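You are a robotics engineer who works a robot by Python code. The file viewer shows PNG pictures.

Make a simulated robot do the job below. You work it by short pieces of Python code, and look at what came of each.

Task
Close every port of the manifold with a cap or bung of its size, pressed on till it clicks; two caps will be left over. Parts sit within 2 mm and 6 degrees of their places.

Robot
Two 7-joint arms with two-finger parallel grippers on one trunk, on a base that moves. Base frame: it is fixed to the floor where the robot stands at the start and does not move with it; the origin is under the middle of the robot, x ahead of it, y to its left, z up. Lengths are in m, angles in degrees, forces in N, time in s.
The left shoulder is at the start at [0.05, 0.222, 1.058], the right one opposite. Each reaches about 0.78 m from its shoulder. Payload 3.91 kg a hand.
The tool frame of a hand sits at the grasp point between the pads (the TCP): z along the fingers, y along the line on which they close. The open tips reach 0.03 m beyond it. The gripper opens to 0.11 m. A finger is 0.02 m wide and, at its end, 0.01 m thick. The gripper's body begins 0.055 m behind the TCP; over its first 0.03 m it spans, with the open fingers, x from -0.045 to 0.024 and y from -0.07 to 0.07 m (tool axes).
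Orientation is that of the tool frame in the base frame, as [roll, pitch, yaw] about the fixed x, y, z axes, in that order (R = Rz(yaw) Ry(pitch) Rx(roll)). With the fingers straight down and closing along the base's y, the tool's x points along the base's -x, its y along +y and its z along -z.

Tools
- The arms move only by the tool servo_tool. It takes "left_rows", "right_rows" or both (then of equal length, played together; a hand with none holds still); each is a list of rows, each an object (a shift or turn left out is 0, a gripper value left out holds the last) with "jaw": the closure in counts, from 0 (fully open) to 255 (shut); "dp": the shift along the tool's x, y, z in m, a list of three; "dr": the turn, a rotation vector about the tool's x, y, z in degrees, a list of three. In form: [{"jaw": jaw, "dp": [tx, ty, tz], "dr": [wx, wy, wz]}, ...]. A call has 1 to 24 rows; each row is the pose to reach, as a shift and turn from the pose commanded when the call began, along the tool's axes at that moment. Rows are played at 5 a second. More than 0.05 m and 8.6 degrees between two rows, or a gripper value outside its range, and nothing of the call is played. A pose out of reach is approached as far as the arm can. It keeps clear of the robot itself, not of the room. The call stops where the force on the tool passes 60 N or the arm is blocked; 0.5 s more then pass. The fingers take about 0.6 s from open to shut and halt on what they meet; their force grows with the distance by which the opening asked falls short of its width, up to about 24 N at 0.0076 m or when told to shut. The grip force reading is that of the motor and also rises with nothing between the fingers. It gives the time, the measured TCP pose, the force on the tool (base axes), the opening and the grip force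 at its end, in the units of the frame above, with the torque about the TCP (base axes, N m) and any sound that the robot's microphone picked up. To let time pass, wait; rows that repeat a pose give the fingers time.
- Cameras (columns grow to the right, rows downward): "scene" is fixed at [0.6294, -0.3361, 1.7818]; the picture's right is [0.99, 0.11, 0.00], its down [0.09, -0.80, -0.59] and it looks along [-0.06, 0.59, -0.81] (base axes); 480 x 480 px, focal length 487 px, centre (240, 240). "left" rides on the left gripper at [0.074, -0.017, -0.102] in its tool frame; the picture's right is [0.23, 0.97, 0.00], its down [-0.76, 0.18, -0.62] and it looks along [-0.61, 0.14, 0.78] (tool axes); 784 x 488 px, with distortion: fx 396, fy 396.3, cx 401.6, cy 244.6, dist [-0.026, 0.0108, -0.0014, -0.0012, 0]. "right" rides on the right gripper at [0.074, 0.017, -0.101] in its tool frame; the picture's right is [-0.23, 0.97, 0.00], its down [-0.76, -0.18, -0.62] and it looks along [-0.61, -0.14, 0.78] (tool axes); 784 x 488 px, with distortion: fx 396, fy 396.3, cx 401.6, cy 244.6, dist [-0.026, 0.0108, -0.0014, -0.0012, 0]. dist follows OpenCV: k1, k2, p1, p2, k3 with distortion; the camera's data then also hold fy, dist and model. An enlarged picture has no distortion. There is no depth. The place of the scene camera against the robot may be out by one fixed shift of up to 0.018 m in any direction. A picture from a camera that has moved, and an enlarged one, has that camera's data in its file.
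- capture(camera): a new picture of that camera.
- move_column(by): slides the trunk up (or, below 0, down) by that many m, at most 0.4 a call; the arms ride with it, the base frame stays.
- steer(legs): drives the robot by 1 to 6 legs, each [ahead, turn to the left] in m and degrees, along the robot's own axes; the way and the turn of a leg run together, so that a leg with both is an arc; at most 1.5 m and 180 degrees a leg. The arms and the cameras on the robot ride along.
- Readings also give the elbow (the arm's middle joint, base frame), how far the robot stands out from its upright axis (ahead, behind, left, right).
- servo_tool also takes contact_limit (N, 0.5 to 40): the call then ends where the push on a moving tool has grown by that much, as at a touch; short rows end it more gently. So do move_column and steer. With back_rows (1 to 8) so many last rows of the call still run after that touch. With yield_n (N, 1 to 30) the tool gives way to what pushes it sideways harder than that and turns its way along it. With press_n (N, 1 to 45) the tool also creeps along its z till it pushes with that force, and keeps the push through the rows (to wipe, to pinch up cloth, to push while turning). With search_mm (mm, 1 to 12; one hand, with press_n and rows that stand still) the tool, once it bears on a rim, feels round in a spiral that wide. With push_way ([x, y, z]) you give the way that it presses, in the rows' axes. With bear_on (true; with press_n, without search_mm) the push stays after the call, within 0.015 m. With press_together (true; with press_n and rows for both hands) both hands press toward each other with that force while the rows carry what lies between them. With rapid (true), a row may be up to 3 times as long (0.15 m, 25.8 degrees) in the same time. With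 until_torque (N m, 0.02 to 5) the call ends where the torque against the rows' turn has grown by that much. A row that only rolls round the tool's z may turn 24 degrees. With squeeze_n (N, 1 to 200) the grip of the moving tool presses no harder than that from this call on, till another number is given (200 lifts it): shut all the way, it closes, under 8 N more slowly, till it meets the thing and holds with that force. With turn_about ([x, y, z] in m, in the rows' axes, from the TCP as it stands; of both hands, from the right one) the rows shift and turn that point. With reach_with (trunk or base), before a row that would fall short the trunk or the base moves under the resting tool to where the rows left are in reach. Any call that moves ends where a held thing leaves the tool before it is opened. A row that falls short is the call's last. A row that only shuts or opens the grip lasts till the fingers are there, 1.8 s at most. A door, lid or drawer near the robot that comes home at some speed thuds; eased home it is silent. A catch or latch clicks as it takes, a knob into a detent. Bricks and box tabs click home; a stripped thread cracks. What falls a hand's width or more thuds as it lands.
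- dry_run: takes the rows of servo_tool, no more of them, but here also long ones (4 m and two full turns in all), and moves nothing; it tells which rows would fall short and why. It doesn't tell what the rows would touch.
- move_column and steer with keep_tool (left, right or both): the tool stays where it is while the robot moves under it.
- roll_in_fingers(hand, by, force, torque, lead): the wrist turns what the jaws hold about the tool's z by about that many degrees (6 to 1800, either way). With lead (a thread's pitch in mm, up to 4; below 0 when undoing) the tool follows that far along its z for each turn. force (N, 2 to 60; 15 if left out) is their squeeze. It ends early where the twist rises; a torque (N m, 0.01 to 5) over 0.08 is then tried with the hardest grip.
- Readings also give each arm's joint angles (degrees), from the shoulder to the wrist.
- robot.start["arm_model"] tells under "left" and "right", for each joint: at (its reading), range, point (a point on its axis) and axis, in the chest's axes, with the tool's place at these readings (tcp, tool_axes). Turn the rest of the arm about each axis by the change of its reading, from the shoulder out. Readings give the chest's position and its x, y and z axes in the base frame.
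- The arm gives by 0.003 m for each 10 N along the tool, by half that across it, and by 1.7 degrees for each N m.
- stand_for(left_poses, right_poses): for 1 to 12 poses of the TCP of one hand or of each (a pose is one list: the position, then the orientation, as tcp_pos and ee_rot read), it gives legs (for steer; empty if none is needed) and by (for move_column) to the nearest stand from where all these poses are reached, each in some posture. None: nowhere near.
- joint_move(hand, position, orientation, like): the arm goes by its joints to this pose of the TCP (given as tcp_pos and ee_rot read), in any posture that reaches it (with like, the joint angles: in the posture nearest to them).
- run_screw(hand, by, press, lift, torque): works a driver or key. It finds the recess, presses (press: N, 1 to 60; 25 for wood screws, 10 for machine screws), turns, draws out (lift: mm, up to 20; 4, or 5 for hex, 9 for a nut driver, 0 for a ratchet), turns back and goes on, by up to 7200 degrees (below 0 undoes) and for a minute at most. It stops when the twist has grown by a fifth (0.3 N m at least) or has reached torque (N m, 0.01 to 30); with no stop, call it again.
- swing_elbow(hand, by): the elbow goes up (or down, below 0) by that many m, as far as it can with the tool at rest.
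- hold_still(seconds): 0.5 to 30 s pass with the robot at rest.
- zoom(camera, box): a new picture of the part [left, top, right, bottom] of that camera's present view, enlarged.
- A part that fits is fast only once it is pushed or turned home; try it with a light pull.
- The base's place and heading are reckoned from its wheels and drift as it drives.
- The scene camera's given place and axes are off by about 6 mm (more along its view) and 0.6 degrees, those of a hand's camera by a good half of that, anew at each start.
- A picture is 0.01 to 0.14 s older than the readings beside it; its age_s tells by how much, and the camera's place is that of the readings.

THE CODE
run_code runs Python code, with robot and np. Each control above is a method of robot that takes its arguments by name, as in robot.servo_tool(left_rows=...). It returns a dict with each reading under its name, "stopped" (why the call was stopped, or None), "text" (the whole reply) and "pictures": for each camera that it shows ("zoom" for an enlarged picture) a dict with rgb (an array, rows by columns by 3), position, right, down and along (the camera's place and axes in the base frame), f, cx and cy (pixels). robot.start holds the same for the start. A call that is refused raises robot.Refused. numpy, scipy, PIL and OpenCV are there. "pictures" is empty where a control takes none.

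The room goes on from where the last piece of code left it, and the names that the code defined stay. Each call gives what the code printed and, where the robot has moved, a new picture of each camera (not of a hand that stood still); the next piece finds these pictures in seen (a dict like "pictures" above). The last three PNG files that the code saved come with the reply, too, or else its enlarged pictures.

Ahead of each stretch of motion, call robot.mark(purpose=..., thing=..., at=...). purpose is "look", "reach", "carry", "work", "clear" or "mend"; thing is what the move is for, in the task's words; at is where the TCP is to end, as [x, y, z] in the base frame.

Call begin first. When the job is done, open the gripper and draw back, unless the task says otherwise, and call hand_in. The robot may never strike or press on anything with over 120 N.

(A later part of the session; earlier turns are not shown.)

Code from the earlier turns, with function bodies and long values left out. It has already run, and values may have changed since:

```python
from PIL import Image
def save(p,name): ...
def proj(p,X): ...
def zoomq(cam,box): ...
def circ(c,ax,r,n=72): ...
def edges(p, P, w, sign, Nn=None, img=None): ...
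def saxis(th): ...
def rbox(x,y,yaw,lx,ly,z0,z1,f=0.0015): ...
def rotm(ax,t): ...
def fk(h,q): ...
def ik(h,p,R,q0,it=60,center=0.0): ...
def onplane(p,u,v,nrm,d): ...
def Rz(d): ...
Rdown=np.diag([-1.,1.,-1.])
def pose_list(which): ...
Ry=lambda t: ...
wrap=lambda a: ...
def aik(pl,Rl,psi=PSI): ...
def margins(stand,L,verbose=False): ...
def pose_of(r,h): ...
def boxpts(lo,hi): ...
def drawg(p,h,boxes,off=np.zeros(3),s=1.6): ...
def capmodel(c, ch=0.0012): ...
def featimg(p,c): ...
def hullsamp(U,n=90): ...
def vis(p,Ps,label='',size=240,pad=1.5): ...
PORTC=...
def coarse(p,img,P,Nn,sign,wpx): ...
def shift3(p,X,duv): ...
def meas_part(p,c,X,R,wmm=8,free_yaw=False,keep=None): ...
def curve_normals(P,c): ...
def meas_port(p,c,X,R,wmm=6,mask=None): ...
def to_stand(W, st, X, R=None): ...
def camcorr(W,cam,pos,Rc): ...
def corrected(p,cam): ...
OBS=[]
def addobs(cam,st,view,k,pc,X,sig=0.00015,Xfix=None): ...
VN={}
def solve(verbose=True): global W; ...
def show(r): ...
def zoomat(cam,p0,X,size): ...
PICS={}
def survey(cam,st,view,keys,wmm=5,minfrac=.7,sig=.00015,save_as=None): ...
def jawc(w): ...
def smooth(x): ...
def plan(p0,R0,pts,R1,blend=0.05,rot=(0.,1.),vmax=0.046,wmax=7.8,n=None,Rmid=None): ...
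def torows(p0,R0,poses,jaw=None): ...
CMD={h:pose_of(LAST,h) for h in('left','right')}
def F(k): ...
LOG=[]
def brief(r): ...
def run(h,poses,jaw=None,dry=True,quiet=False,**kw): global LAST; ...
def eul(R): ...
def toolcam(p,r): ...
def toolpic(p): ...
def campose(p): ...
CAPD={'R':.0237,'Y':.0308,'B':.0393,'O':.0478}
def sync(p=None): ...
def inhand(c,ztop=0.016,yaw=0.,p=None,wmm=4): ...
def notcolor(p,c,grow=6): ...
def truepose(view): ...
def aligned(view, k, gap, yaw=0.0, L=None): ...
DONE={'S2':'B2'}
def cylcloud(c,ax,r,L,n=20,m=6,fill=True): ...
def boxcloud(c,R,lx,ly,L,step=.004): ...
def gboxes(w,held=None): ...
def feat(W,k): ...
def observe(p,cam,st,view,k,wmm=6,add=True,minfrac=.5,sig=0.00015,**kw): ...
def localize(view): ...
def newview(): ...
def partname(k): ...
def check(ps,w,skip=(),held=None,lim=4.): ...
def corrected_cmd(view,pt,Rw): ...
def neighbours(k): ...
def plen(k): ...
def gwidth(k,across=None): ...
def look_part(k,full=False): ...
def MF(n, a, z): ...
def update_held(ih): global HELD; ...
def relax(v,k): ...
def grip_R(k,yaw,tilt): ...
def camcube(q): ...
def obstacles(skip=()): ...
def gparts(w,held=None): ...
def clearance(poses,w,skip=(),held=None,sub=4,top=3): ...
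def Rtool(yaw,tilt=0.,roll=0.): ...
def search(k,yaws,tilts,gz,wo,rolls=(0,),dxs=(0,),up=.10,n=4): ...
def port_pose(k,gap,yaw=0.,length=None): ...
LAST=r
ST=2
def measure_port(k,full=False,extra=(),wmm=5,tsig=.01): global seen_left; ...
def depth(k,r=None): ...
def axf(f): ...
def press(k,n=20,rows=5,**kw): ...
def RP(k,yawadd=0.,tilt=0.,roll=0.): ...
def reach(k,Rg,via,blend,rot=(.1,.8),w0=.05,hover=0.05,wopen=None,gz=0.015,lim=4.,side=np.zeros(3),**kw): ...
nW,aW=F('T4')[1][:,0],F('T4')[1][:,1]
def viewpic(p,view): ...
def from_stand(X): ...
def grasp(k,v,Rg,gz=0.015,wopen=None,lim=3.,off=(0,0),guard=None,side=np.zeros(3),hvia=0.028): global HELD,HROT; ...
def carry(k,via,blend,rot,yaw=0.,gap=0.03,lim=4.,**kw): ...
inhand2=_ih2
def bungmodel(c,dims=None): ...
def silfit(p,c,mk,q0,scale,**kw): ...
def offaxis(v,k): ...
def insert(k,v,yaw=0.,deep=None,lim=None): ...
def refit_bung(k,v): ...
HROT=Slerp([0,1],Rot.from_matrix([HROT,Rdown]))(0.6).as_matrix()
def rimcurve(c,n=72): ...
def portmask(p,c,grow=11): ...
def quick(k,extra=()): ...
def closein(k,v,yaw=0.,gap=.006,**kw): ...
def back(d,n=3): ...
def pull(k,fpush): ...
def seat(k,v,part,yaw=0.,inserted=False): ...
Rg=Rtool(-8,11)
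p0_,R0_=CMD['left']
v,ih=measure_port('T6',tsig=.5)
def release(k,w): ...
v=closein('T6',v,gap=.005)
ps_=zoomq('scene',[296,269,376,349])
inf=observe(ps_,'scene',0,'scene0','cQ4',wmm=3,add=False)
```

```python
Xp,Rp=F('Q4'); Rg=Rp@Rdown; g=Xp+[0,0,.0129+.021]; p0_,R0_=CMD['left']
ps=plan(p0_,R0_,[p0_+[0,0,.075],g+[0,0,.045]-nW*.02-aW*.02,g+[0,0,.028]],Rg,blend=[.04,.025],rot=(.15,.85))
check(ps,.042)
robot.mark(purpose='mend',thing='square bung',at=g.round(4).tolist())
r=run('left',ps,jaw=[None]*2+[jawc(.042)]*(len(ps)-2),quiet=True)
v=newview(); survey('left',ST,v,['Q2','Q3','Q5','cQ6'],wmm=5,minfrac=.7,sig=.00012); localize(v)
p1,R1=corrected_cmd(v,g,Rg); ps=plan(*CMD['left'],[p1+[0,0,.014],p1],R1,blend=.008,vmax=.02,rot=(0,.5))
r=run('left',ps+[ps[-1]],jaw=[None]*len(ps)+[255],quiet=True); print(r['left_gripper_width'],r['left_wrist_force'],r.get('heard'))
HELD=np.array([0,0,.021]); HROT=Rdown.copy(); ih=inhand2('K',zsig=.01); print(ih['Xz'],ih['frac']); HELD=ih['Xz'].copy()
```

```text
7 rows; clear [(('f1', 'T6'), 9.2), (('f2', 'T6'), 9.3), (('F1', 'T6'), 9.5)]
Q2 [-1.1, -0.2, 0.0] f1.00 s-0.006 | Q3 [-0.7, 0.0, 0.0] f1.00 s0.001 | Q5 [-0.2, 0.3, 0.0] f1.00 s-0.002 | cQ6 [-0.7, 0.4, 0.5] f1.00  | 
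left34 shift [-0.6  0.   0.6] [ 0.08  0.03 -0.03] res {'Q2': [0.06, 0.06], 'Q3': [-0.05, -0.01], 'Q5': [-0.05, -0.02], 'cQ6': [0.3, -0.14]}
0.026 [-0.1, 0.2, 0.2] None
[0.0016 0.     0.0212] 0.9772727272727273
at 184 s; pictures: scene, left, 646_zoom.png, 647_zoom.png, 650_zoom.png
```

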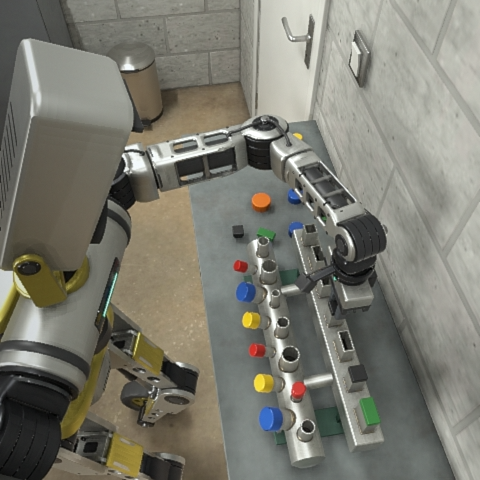

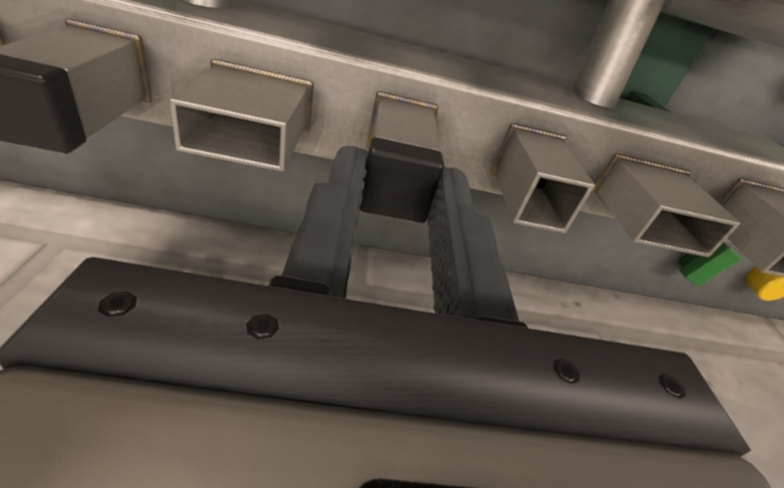

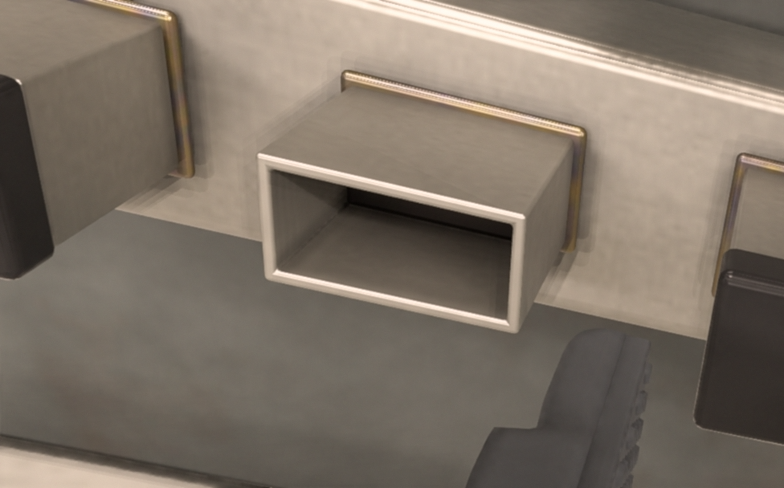

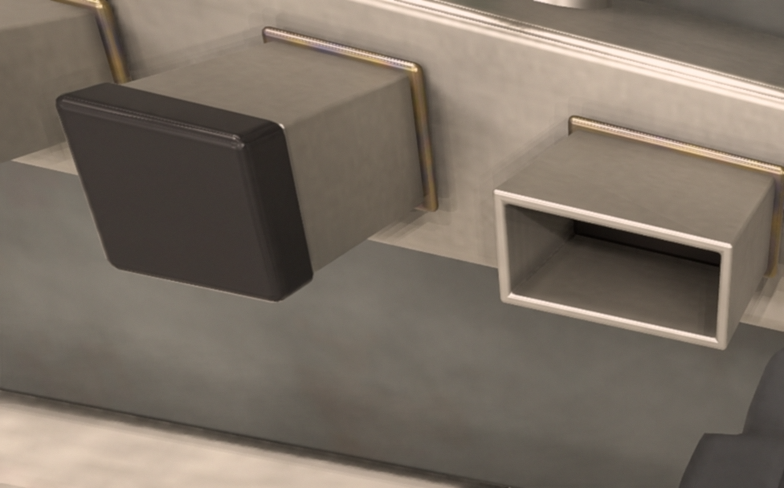

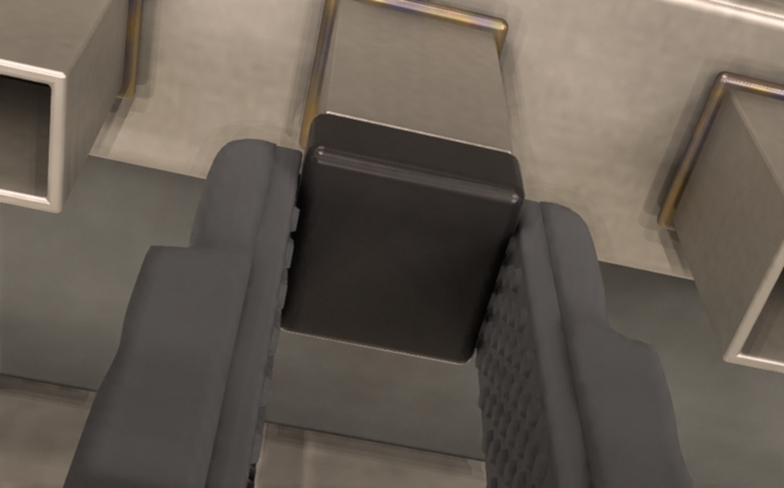

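```python
p0_,R0_=CMD['left']; ax=R0_@HROT[:,2]
r=run('left',[(p0_+ax*d,R0_) for d in (.004,.008,.011,.011,.007,.002,-.003)],contact_limit=5,quiet=True); d=depth('Q4'); print(d,axf(r['left_wrist_force']),r['stopped'],r.get('heard'))
assert d[2]>6.5
robot.mark(purpose='work',thing='square bung',at=port_pose('Q4',-0.011)[0].round(4).tolist())
seat('Q4',None,'K4',inserted=True); release('Q4',.040)
p0_,R0_=CMD['left']; Rg=RP('G1',0,2)
reach('G1',Rg,[p0_+[0,0,.045],MF(.175,.285,.085)],[.03,.08],rot=(.1,.75),w0=.040,gz=.021,wopen=.04,hover=.05,side=-nW*.003,lim=5)
v=look_part('G1'); Image.fromarray(refit_bung('G1',v)).save('fit.png')
```

```text
[1.6 0.7 2.7] [0.6 1.6 0. ] stopped in row 7 (left hand): the force on the tool changed by as much as was asked; the commanded pose now lies on the row's line, as far along as the tool got None
Traceback (most recent call last):
  File "code91", line 3, in <module>
    assert d[2]>6.5
           ^^^^^^^^
AssertionError
at 186 s; pictures: scene, left
```

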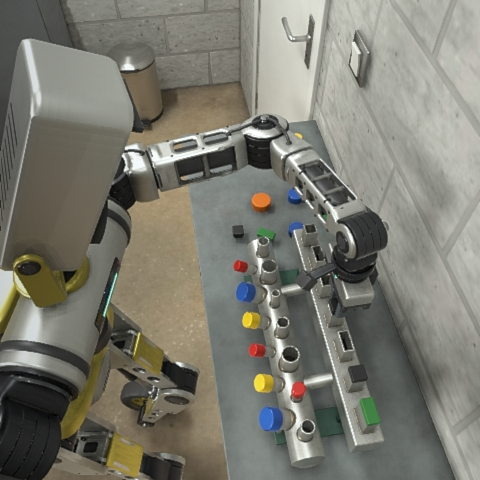

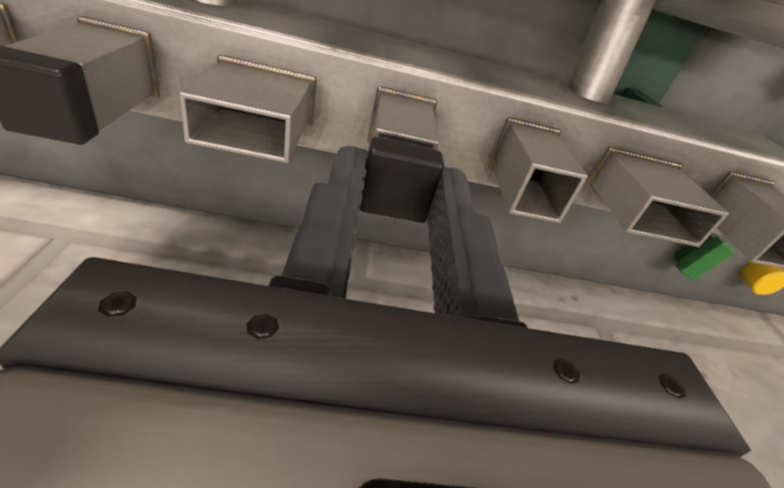

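```python
ih=inhand2('K'); print(ih['Xz'],HELD); CMD['left']=sync(); v=quick('Q4')
```

```text
[0.0014 0.     0.0214] [0.0016 0.     0.0212]
Q2 [0.2, -1.5, -0.0] f1.00 s0.001 | Q3 [0.2, -1.5, 0.0] f1.00 s0.006 | Q5 [0.0, -1.6, 0.0] f1.00 s0.002 | cQ6 [-0.1, -1.3, -0.5] f0.70  | 
left35 shift [1.1 0.4 0.7] [ 0.05 -0.03  0.02] res {'Q2': [0.02, 0.02], 'Q3': [-0.0, -0.0], 'Q5': [-0.07, 0.03], 'cQ6': [0.32, -0.06]}
direct [351109.48  -4786.51 176025.65] f0.00
off axis [0.3 0.5 1.9]
at 186 s; pictures: z.png
```

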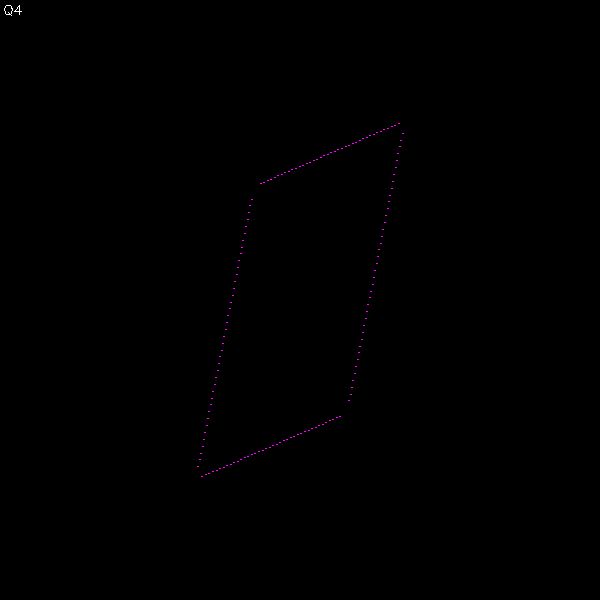

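```python
HELD=ih['Xz'].copy(); seat('Q4',v,'K4'); release('Q4',.040)
p0_,R0_=CMD['left']; Rg=RP('G1',0,2)
reach('G1',Rg,[p0_+[0,0,.045],MF(.175,.285,.085)],[.03,.08],rot=(.1,.75),w0=.040,gz=.021,wopen=.04,hover=.05,side=-nW*.003,lim=5)
v=look_part('G1'); Image.fromarray(refit_bung('G1',v)).save('fit.png')
```

```text
slid on: depth [ 1.3 -0.8 10.6] force [ 0.9  0.2 -0.8] stop stopped in row 4 (le heard None
pressed: depth [ 0.   0.9 11.9] force [  2.9   1.6 -19.7] stop None heard snap
pull 11.1 [2.2 1.6 0.3] heard None
back 1.5 force [2.1 2.  1.1] heard None
depth [ 1.  -0.7 11.1]
Traceback (most recent call last):
  File "code93", line 1, in <module>
    HELD=ih['Xz'].copy(); seat('Q4',v,'K4'); release('Q4',.040)
                          ~~~~^^^^^^^^^^^^^
  File "code86", line 15, in seat
    if r.get('heard') or not(fz>1.5 and d2[2]>d[2]-2.5): raise RuntimeError('pull unclear')
                                                         ^^^^^^^^^^^^^^^^^^^^^^^^^^^^^^^^^^
RuntimeError: pull unclear
at 190 s; pictures: scene, left
```

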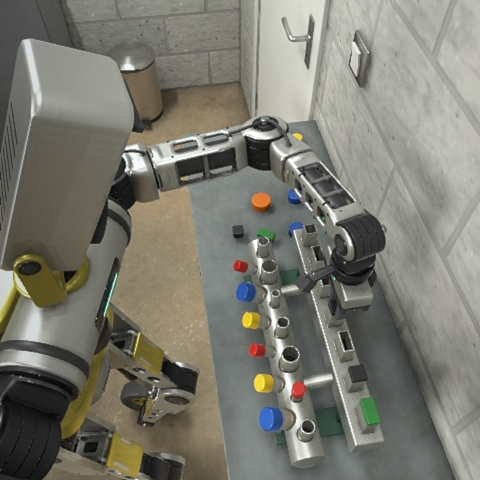

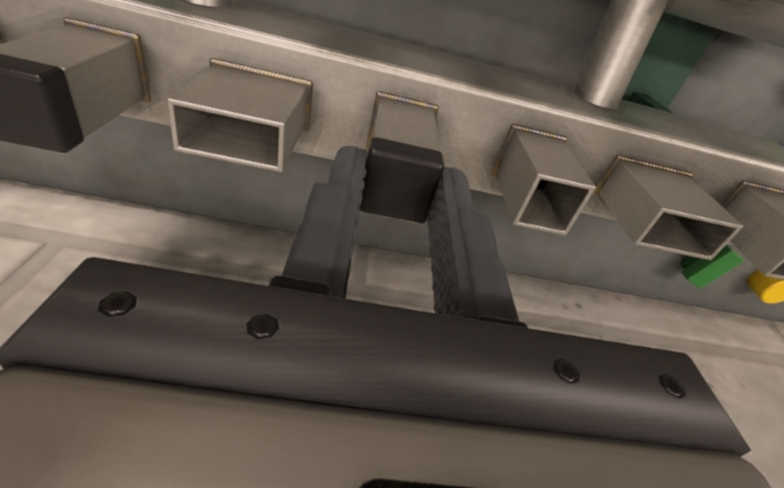

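```python
def pull(k,fpush):
    pa,Ra=CMD['left']; ax=Ra@HROT[:,2]; d=(fpush+4)/2100; q=(pa+ax*d,Ra)
    r=run('left',[(pa+ax*d*.6,Ra),q,q,q],dry=False,quiet=True); f=axf(r['left_wrist_force']); print('pull %.1f'%(d*1000),f,'heard',r.get('heard'))
    fz=f[2]
    for i in range(2):
        if fz<1.8 and not r.get('heard'): fz,r=back((4.-fz)/2200)
    d=depth(k); print('depth',d); return d,fz,r
fz,r=back(.0012); assert fz>1.8 and not r.get('heard')
release('Q4',.040)
p0_,R0_=CMD['left']; Rg=RP('G1',0,2)
reach('G1',Rg,[p0_+[0,0,.045],MF(.175,.285,.085)],[.03,.08],rot=(.1,.75),w0=.040,gz=.021,wopen=.04,hover=.05,side=-nW*.003,lim=5)
v=look_part('G1'); Image.fromarray(refit_bung('G1',v)).save('fit.png')
```

```text
back 1.2 force [ 1.3  0.2 -0.5] heard pop
Traceback (most recent call last):
  File "code94", line 8, in <module>
    fz,r=back(.0012); assert fz>1.8 and not r.get('heard')
                             ^^^^^^^^^^^^^^^^^^^^^^^^^^^^^
AssertionError
at 191 s; pictures: scene, left
```

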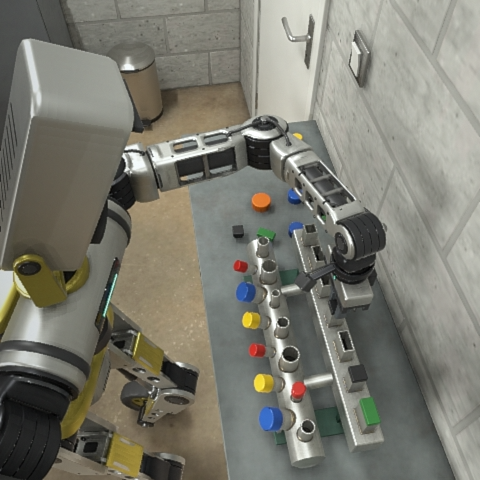

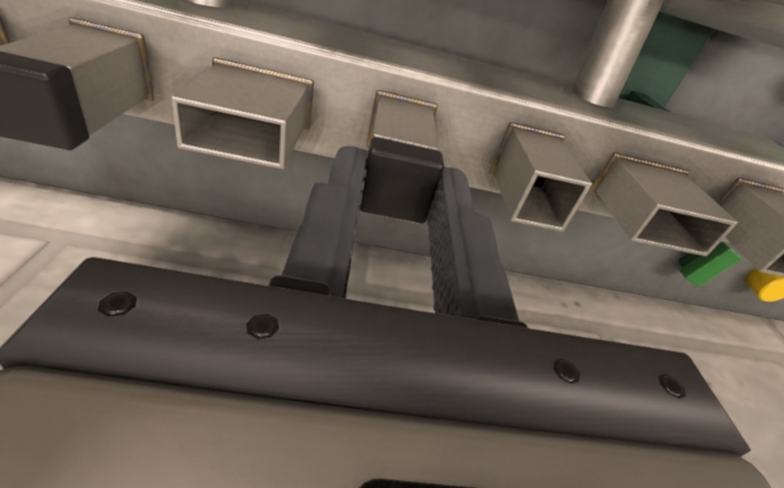

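```python
for r in LOG:
    if 126<r['clock']<130 or 183<r['clock'] or 154<r['clock']<166 or 109<r['clock']<114:
        print(r['clock'],r['left_tcp_pos'],r['left_wrist_force'],r.get('left_mean force'),r['left_torque'],r['chest position'][2],r['left_ee_rot'],r.get('heard'))
CMD['left']=sync(); ih=inhand2('K'); print(ih['Xz'],HELD); v=quick('Q4')
```

```text
110.2 [0.7945, -0.0185, 1.0268] [1.3, 1.7, 20.1] [0.5, 0.71, 14.49] [0.08, 0.07, -0.02] 1.1621 [-179.7, 0.1, -164.3] snap
111.1 [0.7946, -0.0185, 1.0268] [0.5, -1.5, -0.2] [0.65, -1.7, 0.18] [-0.02, -0.08, 0.04] 1.1612 [-179.7, 0.0, -164.3] None
112.0 [0.7947, -0.0185, 1.0268] [-2.5, -0.6, -6.0] [-3.06, -1.12, -5.72] [-0.08, -0.13, 0.06] 1.1613 [-179.7, -0.2, -164.5] None
113.0 [0.7947, -0.0183, 1.0269] [0.5, 0.1, -0.2] [-0.58, -0.3, -0.07] [-0.01, 0.0, 0.0] 1.1614 [-179.7, -0.2, -164.4] None
126.6 [0.7598, 0.1057, 1.0288] [-0.3, -0.2, 0.1] None [0.01, 0.01, -0.02] 1.1622 [179.9, 0.4, -164.1] None
127.8 [0.7598, 0.1044, 1.0267] [-0.7, 2.9, 21.5] [-0.44, 1.82, 14.06] [0.09, 0.07, -0.01] 1.1621 [-179.8, 0.6, -164.0] snap
128.7 [0.7599, 0.1044, 1.0267] [-0.5, 0.3, -7.8] [-0.87, 0.1, -7.08] [-0.02, -0.23, 0.02] 1.1629 [-179.9, 0.4, -164.1] None
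129.7 [0.7597, 0.104, 1.0269] [-0.3, 0.3, -0.6] [0.01, 0.33, 0.71] [0.01, 0.04, 0.0] 1.1631 [-179.8, 0.2, -164.1] pop
154.4 [0.8107, -0.0797, 1.028] [4.5, -0.5, 25.6] [3.86, -0.17, 18.1] [0.04, -0.1, 0.03] 1.1637 [179.7, 0.1, 105.4] snap
155.1 [0.8108, -0.0797, 1.028] [2.1, 0.4, 7.5] [1.87, 0.48, 8.97] [-0.01, -0.21, 0.02] 1.1626 [179.8, 0.0, 105.4] None
155.8 [0.8109, -0.0797, 1.028] [1.1, 0.6, 2.5] [1.11, 0.73, 2.71] [-0.05, -0.25, 0.02] 1.1627 [180.0, 0.0, 105.5] None
156.5 [0.8109, -0.0798, 1.028] [1.3, 0.6, -0.6] [1.73, 1.11, 0.5] [-0.02, -0.27, 0.01] 1.1629 [-179.9, 0.0, 105.5] None
157.2 [0.8109, -0.0798, 1.028] [1.0, 4.0, 0.3] [0.45, 3.25, -0.36] [-0.01, -0.26, -0.02] 1.1629 [-179.9, -0.1, 105.5] None
157.9 [0.811, -0.0798, 1.028] [-0.3, 3.4, -1.9] [0.85, 3.39, -1.9] [-0.02, -0.2, 0.02] 1.1629 [-179.9, -0.1, 105.3] None
158.6 [0.811, -0.0798, 1.028] [0.4, 2.7, -3.9] [0.52, 2.97, -4.03] [-0.08, -0.19, -0.04] 1.1629 [-179.8, -0.2, 105.3] None
159.3 [0.811, -0.0798, 1.028] [0.4, 3.4, -6.8] [-0.26, 2.7, -6.15] [-0.05, -0.2, 0.0] 1.1629 [-179.8, -0.2, 105.3] None
160.0 [0.811, -0.0798, 1.028] [-0.3, 1.9, -7.1] [-0.12, 3.38, -6.86] [-0.03, -0.2, 0.03] 1.1629 [-179.7, -0.2, 105.4] None
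160.7 [0.8097, -0.0807, 1.032] [2.0, 0.3, -0.6] [1.99, 0.1, -0.34] [0.01, -0.05, 0.0] 1.163 [-179.7, -0.3, 105.3] pop
162.8 [0.8103, -0.0804, 1.0294] [1.0, 0.4, 0.3] None [-0.01, -0.04, 0.0] 1.1629 [-179.7, -0.3, 105.3] None
163.9 [0.8104, -0.0803, 1.0276] [4.1, 1.7, 20.3] [3.06, 1.97, 14.31] [0.09, -0.03, -0.02] 1.1632 [179.9, -0.1, 105.5] snap
164.8 [0.8106, -0.0803, 1.0276] [-1.8, 2.9, -4.3] [0.0, 3.05, -4.3] [0.0, -0.21, 0.04] 1.1633 [-180.0, -0.2, 105.4] None
165.8 [0.8105, -0.0805, 1.0277] [0.3, 0.4, 0.6] [0.18, 0.57, 0.16] [-0.01, 0.0, -0.01] 1.1635 [-180.0, -0.2, 105.5] None
184.2 [0.7616, 0.1048, 1.0281] [-0.1, 0.2, 0.2] None [0.04, 0.06, -0.01] 1.1631 [179.7, 0.2, -164.5] None
186.1 [0.7606, 0.1045, 1.0356] [0.1, 1.7, 0.0] None [0.09, 0.0, 0.03] 1.1631 [179.7, 0.2, -164.5] None
187.6 [0.7595, 0.1068, 1.0279] [0.8, 0.4, 0.8] None [0.04, -0.03, -0.01] 1.1631 [-179.8, 0.2, -164.5] None
188.7 [0.7595, 0.105, 1.0264] [2.2, 2.3, 19.7] [1.27, 2.26, 14.41] [0.13, 0.08, -0.05] 1.1629 [-179.9, 0.4, -164.4] snap
189.6 [0.7596, 0.1049, 1.0264] [1.7, 2.1, -0.3] [1.42, 2.83, 0.08] [0.07, -0.11, 0.01] 1.1624 [-180.0, 0.3, -164.4] None
190.3 [0.7596, 0.105, 1.0264] [1.5, 2.5, -1.1] [1.96, 2.1, -1.65] [0.01, -0.15, 0.01] 1.1625 [-180.0, 0.3, -164.4] None
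191.0 [0.7597, 0.1059, 1.0299] [1.2, 0.5, 0.5] [1.58, 0.19, -0.92] [0.01, -0.06, -0.01] 1.1626 [-180.0, 0.4, -164.6] pop
[0.002  0.     0.0205] [0.0014 0.     0.0214]
Q2 [1.4, -1.7, 0.0] f1.00 s0.009 | Q3 [0.9, -1.8, 0.0] f1.00 s0.015 | Q5 [-0.2, -2.0, -0.0] f1.00 s0.010 | cQ6 [0.0, -1.5, -1.5] f0.62  | 
left36 shift [ 1.9  0.7 -0.1] [ 0.   -0.05 -0.  ] res {'Q2': [-0.02, 0.02], 'Q3': [-0.0, -0.02], 'Q5': [0.01, 0.04]}
direct [-0.58 -1.27 -0.68] f0.00
off axis [0.1 0.  7.7]
at 191 s; pictures: z.png
```

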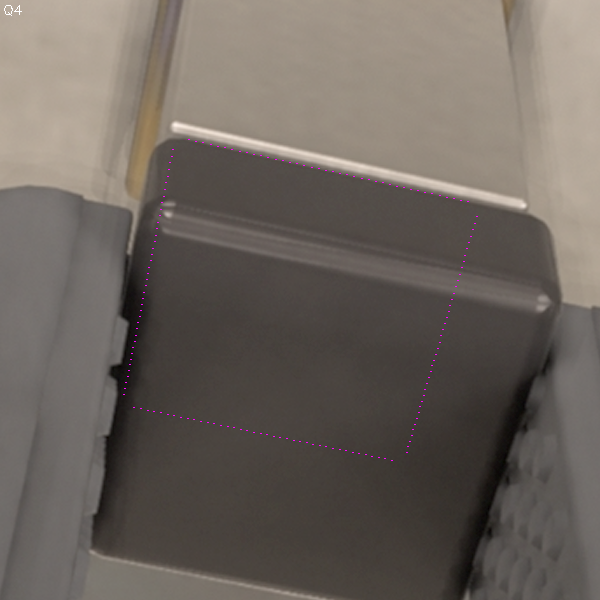

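```python
def pull(k,fpush):
    pa,Ra=CMD['left']; ax=Ra@HROT[:,2]; d=fpush/1900+.0016; q=(pa+ax*d,Ra); z0=np.array(LAST['left_tcp_pos'])
    r=run('left',[(pa+ax*d*.6,Ra),q,q,q],dry=False,quiet=True); f=axf(r['left_wrist_force']); mv=(np.array(r['left_tcp_pos'])-z0)@ax*1000
    print('pull %.1f'%(d*1000),f,'moved %.1f'%mv,'heard',r.get('heard')); return mv,f[2],r
def seat(k,v,part,yaw=0.,inserted=False):
    h=None
    if not inserted:
        d,f,r=insert(k,v,yaw); need=13 if PORTC[k] in 'RYB' else 6.5; h=r.get('heard')
        if d[2]<need: raise RuntimeError('not on')
    d,f,r=press(k)
    if 'snap' not in str(r.get('heard'))+str(h): raise RuntimeError('no snap')
    mv,fz,r=pull(k,-f[2])
    if r.get('heard') or mv>1.: raise RuntimeError('pull unclear')
    DONE[k]=part
HELD=np.array([.0017,0,.0209])
robot.mark(purpose='mend',thing='square bung',at=port_pose('Q4',-0.011)[0].round(4).tolist())
p0_,R0_=CMD['left']; ax=R0_@HROT[:,2]
r=run('left',[(p0_+ax*d,R0_) for d in (.004,.009,.012)],quiet=True); CMD['left']=sync(); v=quick('Q4')
o=offaxis(v,'Q4')/1000; H0=HELD.copy(); HELD=HELD+truepose(v)[1].T@(F('Q4')[1]@np.array([o[0],o[1],0]))*0.3
d,f,r=insert('Q4',v); HELD=H0; assert d[2]>6.5
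seat('Q4',None,'K4',inserted=True)
```

```text
Q2 [0.9, -0.6, 0.0] f1.00 s0.007 | Q3 [0.6, -0.7, 0.0] f1.00 s0.012 | Q5 [-0.2, -0.9, -0.0] f1.00 s0.009 | cQ6 [-0.1, -0.5, -1.2] f0.87  | 
left37 shift [ 1.1  0.3 -0.6] [ 0.02 -0.02  0.03] res {'Q2': [0.02, -0.0], 'Q3': [-0.02, -0.01], 'Q5': [-0.04, 0.03], 'cQ6': [0.27, -0.06]}
direct [-0.78  0.36 -0.61] f0.29
left37 shift [ 1.2  0.2 -0.5] [ 0.04 -0.01  0.05] res {'Q2': [0.03, -0.03], 'Q3': [0.03, -0.05], 'Q5': [0.03, -0.03], 'cQ6': [0.31, -0.15], 'Q4': [-0.39, 0.58]}
off axis [ 0.5  0.1 -4.5]
slid on: depth [1.7 0.6 8.5] force [ 0.   0.1 -1.1] stop stopped in row 5 (le heard None
pressed: depth [ 0.6 -0.7 10.9] force [  1.5   2.7 -20.6] stop None heard snap
pull 12.4 [ 3.9 -2.3  4.3] moved 0.0 heard None
at 196 s; pictures: scene, left, z.png
```

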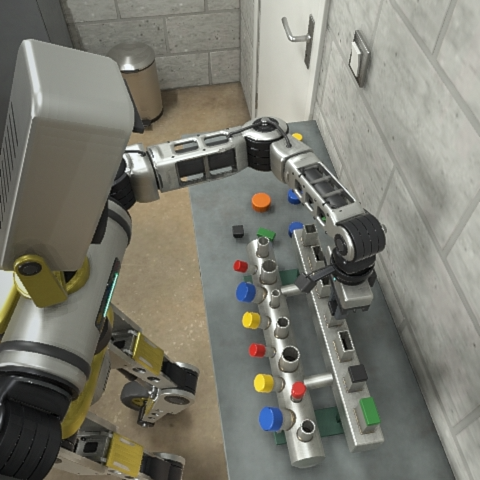

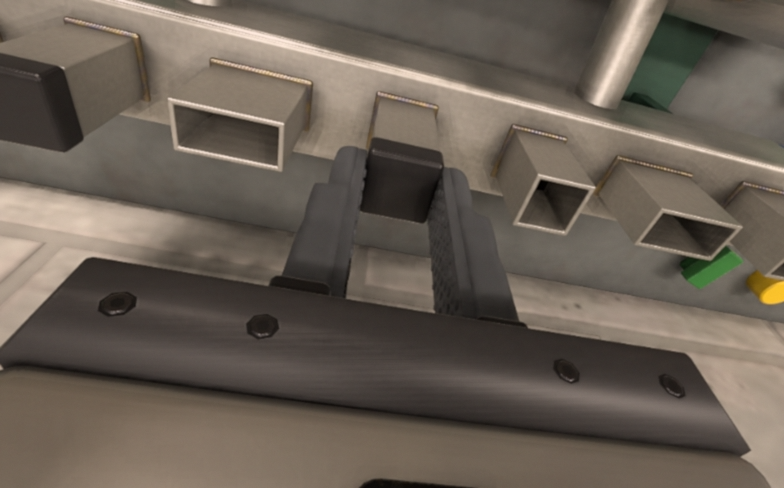

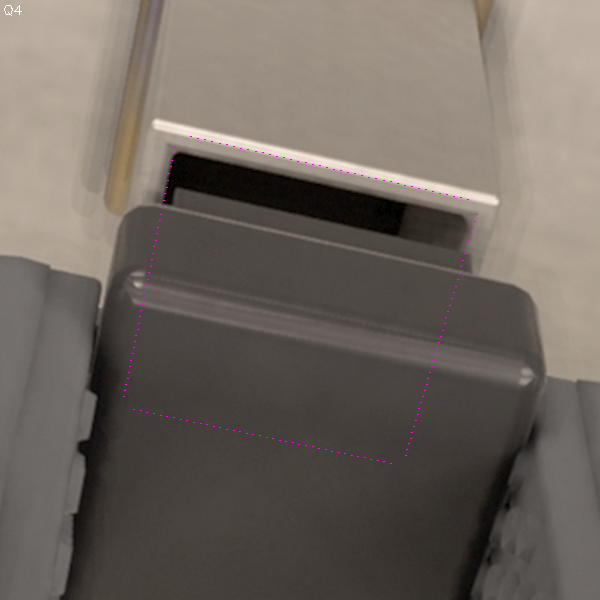

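```python
def release(k,w):
    robot.mark(purpose='clear',thing=partname(PORTC[k]),at=CMD['left'][0].round(4).tolist())
    pa,Ra=CMD['left']; q=(pa-Ra@HROT[:,2]*.002,Ra)
    r=run('left',[q,q],jaw=[None,jawc(w)],dry=False,quiet=True)
    t,R=sync(); CMD['left']=(t,R); print('released, width',r['left_gripper_width'],'force',r['left_wrist_force'],'heard',r.get('heard'))
    if r.get('heard'): raise RuntimeError('sound at release')
def quick(k,extra=()):
    v=newview(); c=PORTC[k]; survey('left',ST,v,neighbours(k)+list(extra),wmm=5,minfrac=.7,sig=.00012)
    p0=robot.capture(camera='left')['pictures']['left']; p=zoomat('left',p0,F(k)[0],0.06); PICS[(v,k)]=p
    have=sum(o['view']==v for o in OBS)
    if have: localize(v)
    else: VN[v]=np.zeros(6)
    X,R=F(k)
    if c in 'KG' and have<3:
        pv=viewpic(p,v); inf=meas_port(pv,c,X,R,0 if have>1 else 1.2,mask=portmask(p,c)); dd=(inf['X']-X)@R*1000; print('direct',dd.round(2),'f%.2f'%inf['frac'])
        if inf['frac']>.24 and np.abs(dd).max()<1.: addobs('left',ST,v,k,pv,inf['X'],.0002); localize(v)
    pv=viewpic(p,v); P=proj(pv,rimcurve(c)@R.T+X)
    im=vis(pv,[P],k,size=500,pad=1.7); Image.fromarray(np.clip(255*(im/255.)**.7,0,255).astype(np.uint8)).save('z.png')
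    print('off axis',offaxis(v,k)); return v
release('Q4',.040)
p0_,R0_=CMD['left']; Rg=RP('G1',0,2)
reach('G1',Rg,[p0_+[0,0,.045],MF(.175,.285,.085)],[.03,.08],rot=(.1,.75),w0=.040,gz=.021,wopen=.04,hover=.05,side=-nW*.003,lim=5)
v=look_part('G1'); Image.fromarray(refit_bung('G1',v)).save('fit.png')
```

```text
released, width 0.0399 force [0.5, -0.9, 0.3] heard None
far part [(('wrist', 'wall'), 21.7), (('box', 'wall'), 24.0), (('body', 'wall'), 30.2)]
11 rows; clear [(('f2', 'Q4'), 5.9), (('f1', 'Q4'), 7.6), (('F2', 'Q4'), 11.5)]
hover off [ 2.2 -1.   1.5] q [79.9, 64.0, -80.8, 79.7, 85.4, -87.2, 10.5] None None
R2 [-1.0, -0.9, -1.0] f0.99  | Y5 [-0.5, -1.1, -0.6] f0.86  | G1 [-0.2, -0.9, 0.3] f0.99 y0.0 | 
left38 shift [0.6 0.3 0.5] [ 0.05 -0.02 -0.09] res {'R2': [-0.01, 0.01], 'Y5': [0.02, 0.15], 'G1': [-0.01, -0.14]}
part in tool [0.0021 0.0015 0.073 ]
G1 dxy [0.18 0.06] dyaw -0.10 [0.0417 0.0214 0.0116 0.0015] f1.00
at 199 s; pictures: scene, left, fit0.png, fit.png
```

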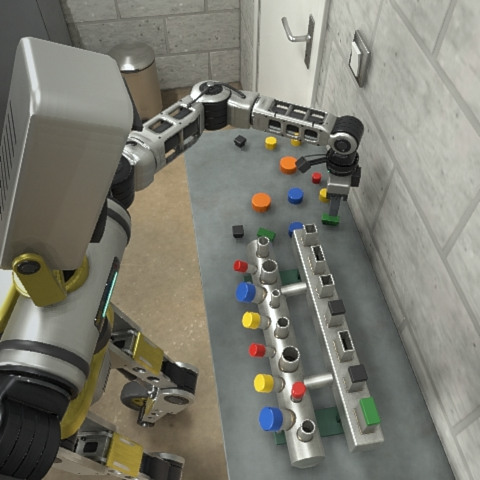

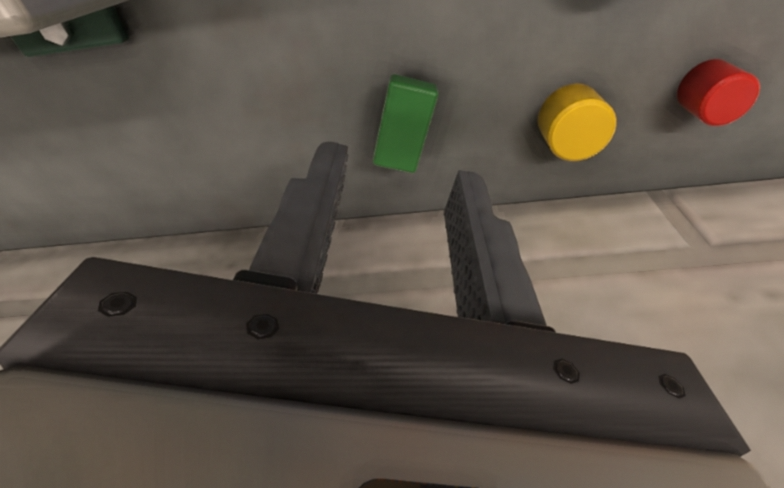

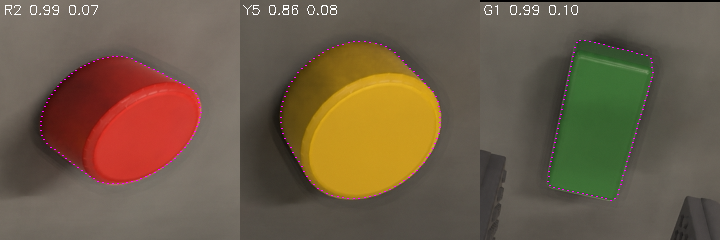

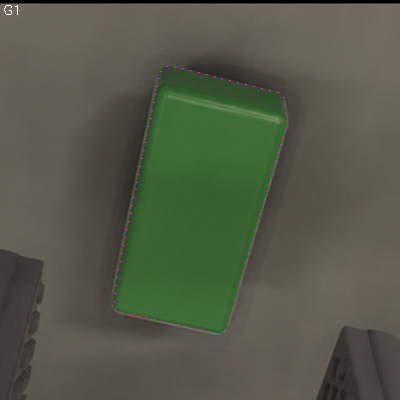

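```python
ih=grasp('G1',v,Rg,gz=.021,wopen=.04,lim=5)
p0_,R0_=CMD['left']
carry('Q5',[p0_+[0,0,.205]-nW*.02-aW*.015,port_pose('Q5',.06,-90)[0]+aW*.02],[.1,.035],(.25,.88),yaw=-90,gap=.028,lim=8)
v,ih=measure_port('Q5'); update_held(ih); v=closein('Q5',v,-90)
```

```text
descent [(('wrist', 'wall'), 18.7), (('box', 'wall'), 21.0), (('body', 'wall'), 27.2)]
grip: off [-2.4  1.  -2.7] width 0.021 grip 24.3 force [0.2, 0.1, -0.7] None None
held [-0.002   0.0004  0.0206] f0.82 [-0.  -0.   0.2]
far part [(('part', 'Q5'), 28.0), (('wrist', 'wall'), 28.0), (('box', 'wall'), 30.3)]
16 rows; clear [(('wrist', 'wall'), 18.7), (('box', 'wall'), 21.0), (('body', 'wall'), 27.2)]
carried: q [96.4, 16.9, -82.2, 77.1, 94.6, -99.0, -13.1] width 0.021 None None
cQ6 [-3.2, 5.3, -6.6] f0.56  | T5 [-1.5, -0.3, -0.1] f0.96 s0.015 | cT6 [-0.9, -0.0, -1.0] f1.00  | T7 [-1.5, -0.2, -0.1] f0.71 s0.018 | 
held [-0.0019  0.0003  0.0204] f0.79 [-0.   -0.    0.06]
Q5 direct [-1.4 -0.3 -0. ] f0.36
left39 shift [ 1.2  0.4 -0.1] [ 0.01 -0.04  0.02] res {'T5': [0.02, -0.01], 'cT6': [-0.11, -0.07], 'T7': [0.01, 0.02], 'Q5': [0.01, 0.02]}
port in tool [-0.0012  0.0016  0.0679] [-0.0337 -0.0037 -0.9994] off axis [  1.1  -1.  -47.5]
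cQ6 [-1.7, 0.1, 0.1] f0.70  | T5 [-1.3, 0.2, -0.1] f0.94 s0.010 | cT6 [-1.0, -0.0, -0.2] f1.00  | 
left40 shift [1.1 0.8 0.1] [ 0.01 -0.02  0.02] res {'cQ6': [0.28, -0.02], 'T5': [0.02, -0.01], 'cT6': [-0.24, 0.08]}
off axis [-0.5  0.3 -5.4]
at 206 s; pictures: scene, left, ih.png, fit.png, z.png
```

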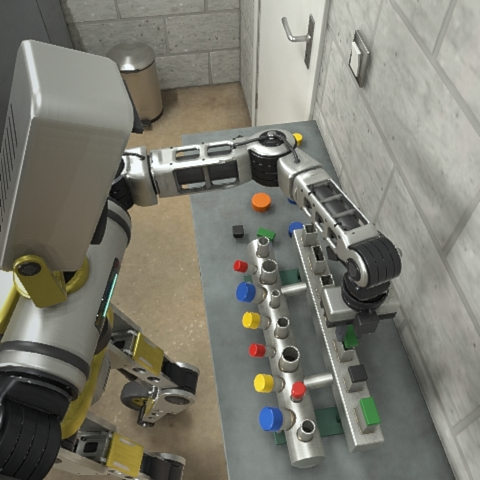

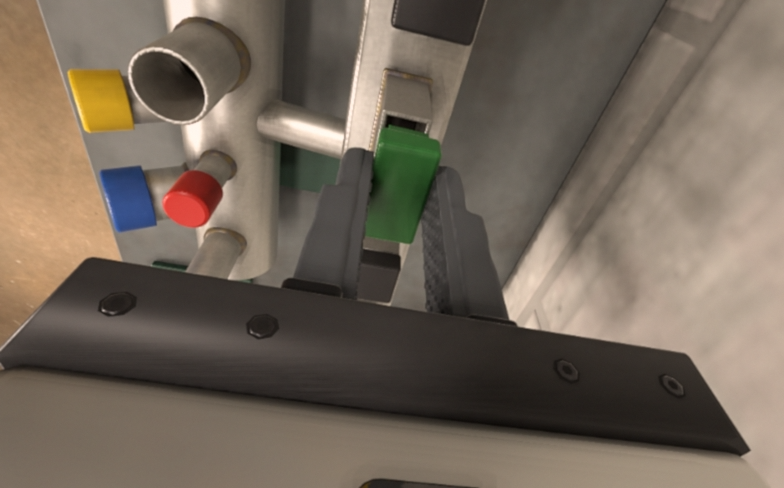

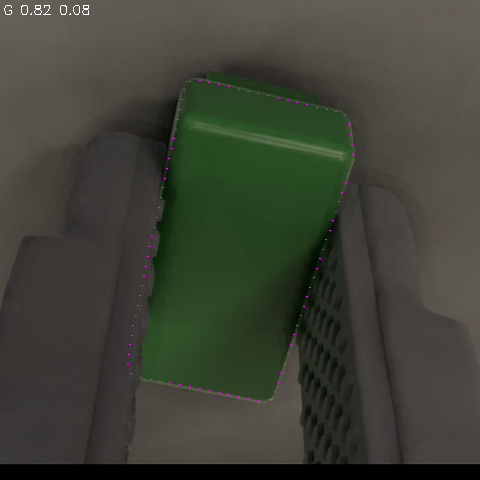

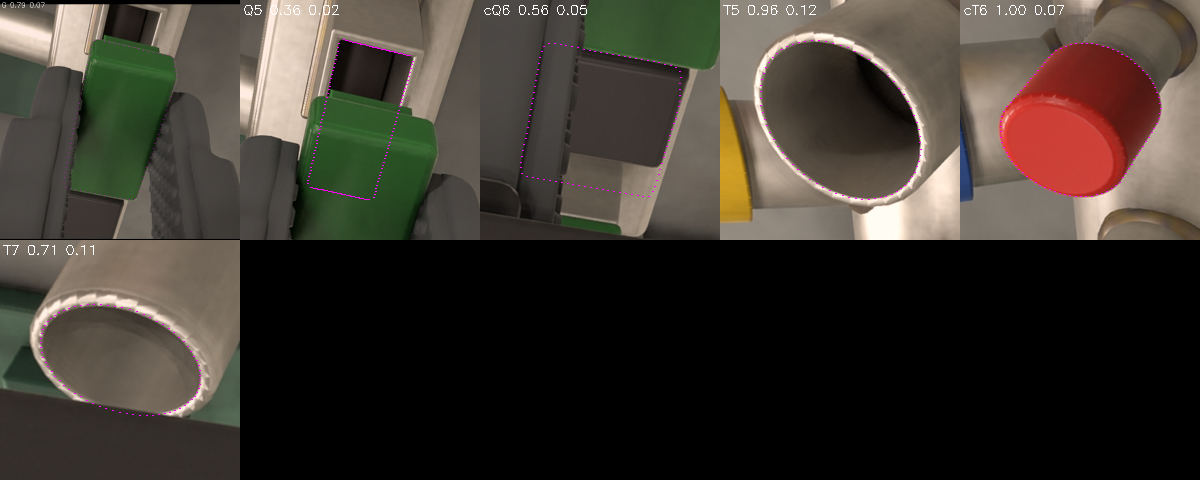

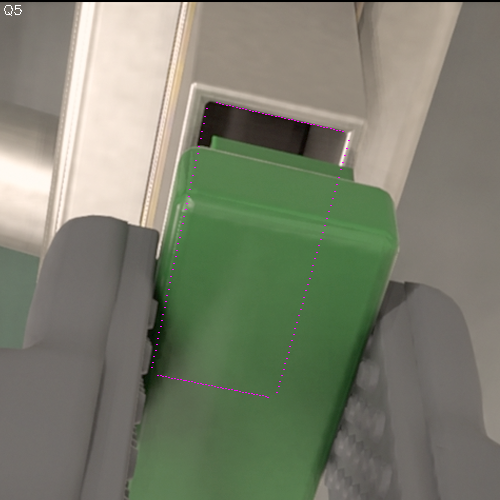

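```python
seat('Q5',v,'G1',yaw=-90); release('Q5',.036)
p0_,R0_=CMD['left']; Rg=RP('G2')
reach('G2',Rg,[p0_+[0,0,.05],MF(.035,.29,.11)],[.035,.08],rot=(.1,.7),w0=.036,gz=.021,wopen=.038,hover=.06,side=aW*.003,lim=4.5)
v=look_part('G2'); Image.fromarray(refit_bung('G2',v)).save('fit.png')
```

```text
slid on: depth [ 1.9  1.5 11.1] force [-0.5  0.9 -0.7] stop stopped in row 5 (le heard None
pressed: depth [ 1.1  0.9 12.5] force [ -0.4   3.  -19.8] stop None heard snap
pull 12.0 [-0.2  2.   0.2] moved -0.0 heard None
released, width 0.036 force [-0.6, -0.1, -0.8] heard None
far part [(('f2', 'pipe'), 23.3), (('F2', 'pipe'), 24.0), (('f1', 'Q4'), 40.1)]
14 rows; clear [(('f1', 'Q5'), 4.4), (('F1', 'Q5'), 7.9), (('f2', 'Q5'), 9.9)]
Traceback (most recent call last):
  File "code99", line 3, in <module>
    reach('G2',Rg,[p0_+[0,0,.05],MF(.035,.29,.11)],[.035,.08],rot=(.1,.7),w0=.036,gz=.021,wopen=.038,hover=.06,side=aW*.003,lim=4.5)
    ~~~~~^^^^^^^^^^^^^^^^^^^^^^^^^^^^^^^^^^^^^^^^^^^^^^^^^^^^^^^^^^^^^^^^^^^^^^^^^^^^^^^^^^^^^^^^^^^^^^^^^^^^^^^^^^^^^^^^^^^^^^^^^^^
  File "code66", line 7, in reach
    check(ps,[w0]*4+[wo]*(len(ps)-3),lim=lim)
    ~~~~~^^^^^^^^^^^^^^^^^^^^^^^^^^^^^^^^^^^^
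  File "code39", line 37, in check
    if c[0][1]<lim: raise RuntimeError('too close')
                    ^^^^^^^^^^^^^^^^^^^^^^^^^^^^^^^
RuntimeError: too close
at 210 s; pictures: scene, left
```

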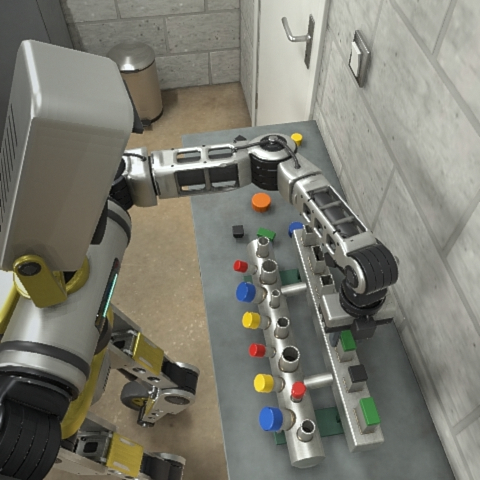

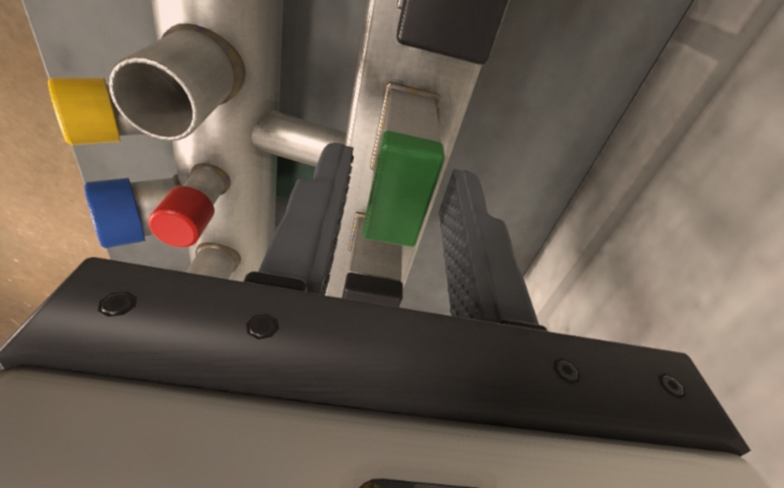

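```python
reach('G2',Rg,[p0_+[0,0,.05],MF(.035,.29,.11)],[.035,.08],rot=(.1,.7),w0=.036,gz=.021,wopen=.038,hover=.06,side=aW*.003,lim=3)
v=look_part('G2'); Image.fromarray(refit_bung('G2',v)).save('fit.png')
```

```text
far part [(('f2', 'pipe'), 23.3), (('F2', 'pipe'), 24.0), (('f1', 'Q4'), 40.1)]
14 rows; clear [(('f1', 'Q5'), 4.4), (('F1', 'Q5'), 7.9), (('f2', 'Q5'), 9.9)]
hover off [-0.1 -0.8 -1.2] q [82.5, 85.9, -85.3, 122.4, 87.8, -88.0, 18.7] None None
B3 [-1.0, -2.4, -0.7] f0.99  | B4 [-0.6, -2.3, -0.5] f0.50  | O2 [-0.9, -2.2, -0.4] f0.81  | G2 [-0.7, -2.0, -0.1] f1.00 y-0.2 | 
left41 shift [1.5 0.5 1.2] [ 0.05 -0.06 -0.08] res {'B3': [-0.03, 0.04], 'O2': [0.05, 0.05], 'G2': [-0.01, -0.04]}
part in tool [-0.0001 -0.0031  0.0811]
G2 dxy [0.06 0.01] dyaw -0.29 [0.0417 0.0215 0.0116 0.0016] f1.00
at 213 s; pictures: scene, left, fit0.png, fit.png
```

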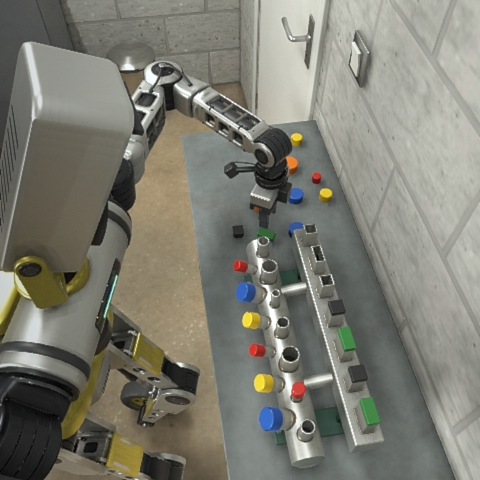

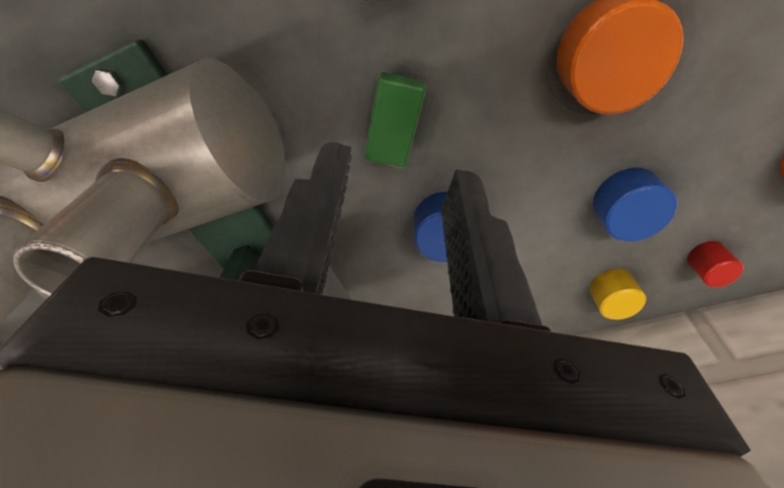

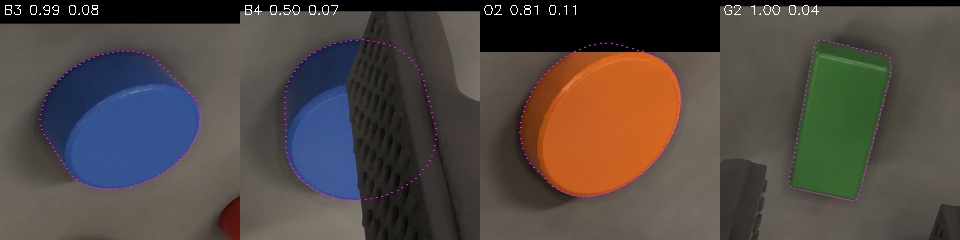

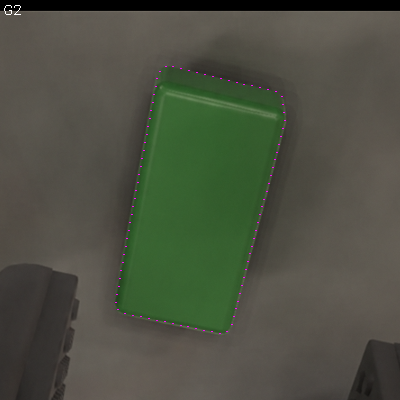

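```python
Rg=RP('G2'); ih=grasp('G2',v,Rg,gz=.021,wopen=.038,lim=5)
p0_,R0_=CMD['left']
carry('Q2',[p0_+[0,0,.21]+aW*.005,port_pose('Q2',.058,-90)[0]+aW*.01],[.065,.03],(.3,.88),yaw=-90,gap=.028,lim=8)
v,ih=measure_port('Q2'); update_held(ih); v=closein('Q2',v,-90)
```

```text
descent [(('F2', 'pipe'), 15.0), (('body', 'pipe'), 18.6), (('f2', 'pipe'), 20.2)]
grip: off [-0.8  0.1  0.3] width 0.0212 grip 24.0 force [1.1, 0.4, 0.0] None None
held [0.0012 0.0002 0.0211] f0.70 [-0.   -0.    0.56]
far part [(('part', 'Q2'), 28.0), (('f1', 'Q2'), 41.6), (('f2', 'Q2'), 41.6)]
13 rows; clear [(('body', 'pipe'), 18.6), (('F2', 'pipe'), 21.9), (('box', 'beam'), 25.1)]
carried: q [97.4, 49.7, -81.8, 99.9, 97.5, -102.5, -23.0] width 0.0212 None None
Q3 [-1.9, 0.7, 0.0] f0.39 s-0.009 | T2 [-1.8, 0.9, -0.1] f0.96 s0.012 | T3 [-1.8, 0.6, -0.0] f0.97 s0.025 | T4 [-1.6, 0.6, -0.0] f0.76 s0.008 | 
held [ 0.0021 -0.0001  0.0197] f0.59 [-0.   -0.    0.22]
Q2 direct [-2.1  0.6 -0. ] f0.36
left42 shift [1.4 1.6 0. ] [ 0.01 -0.05 -0.04] res {'T2': [0.07, -0.07], 'T3': [0.02, 0.09], 'T4': [-0.08, -0.01], 'Q2': [0.04, -0.03]}
port in tool [-0.0003 -0.0014  0.072 ] [-0.0047 -0.0007 -1.    ] off axis [ -1.3  -2.6 -52.2]
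Q3 [-1.3, -0.5, -0.0] f0.62 s0.018 | T2 [-1.6, -1.1, -0.1] f0.97 s0.021 | T3 [-1.7, -0.9, -0.1] f0.94 s0.034 | 
left43 shift [ 1.4 -0.3 -0. ] [-0.   -0.04  0.05] res {'T2': [-0.03, -0.0], 'T3': [0.05, 0.02]}
direct [ 0.21 -0.03  0.03] f0.29
left43 shift [ 1.3 -0.4 -0.2] [-0.01 -0.04  0.07] res {'T2': [-0.01, -0.02], 'T3': [0.06, 0.05], 'Q2': [-0.07, -0.05]}
off axis [-0.9  0.3 -7.1]
at 219 s; pictures: scene, left, ih.png, fit.png, z.png
```

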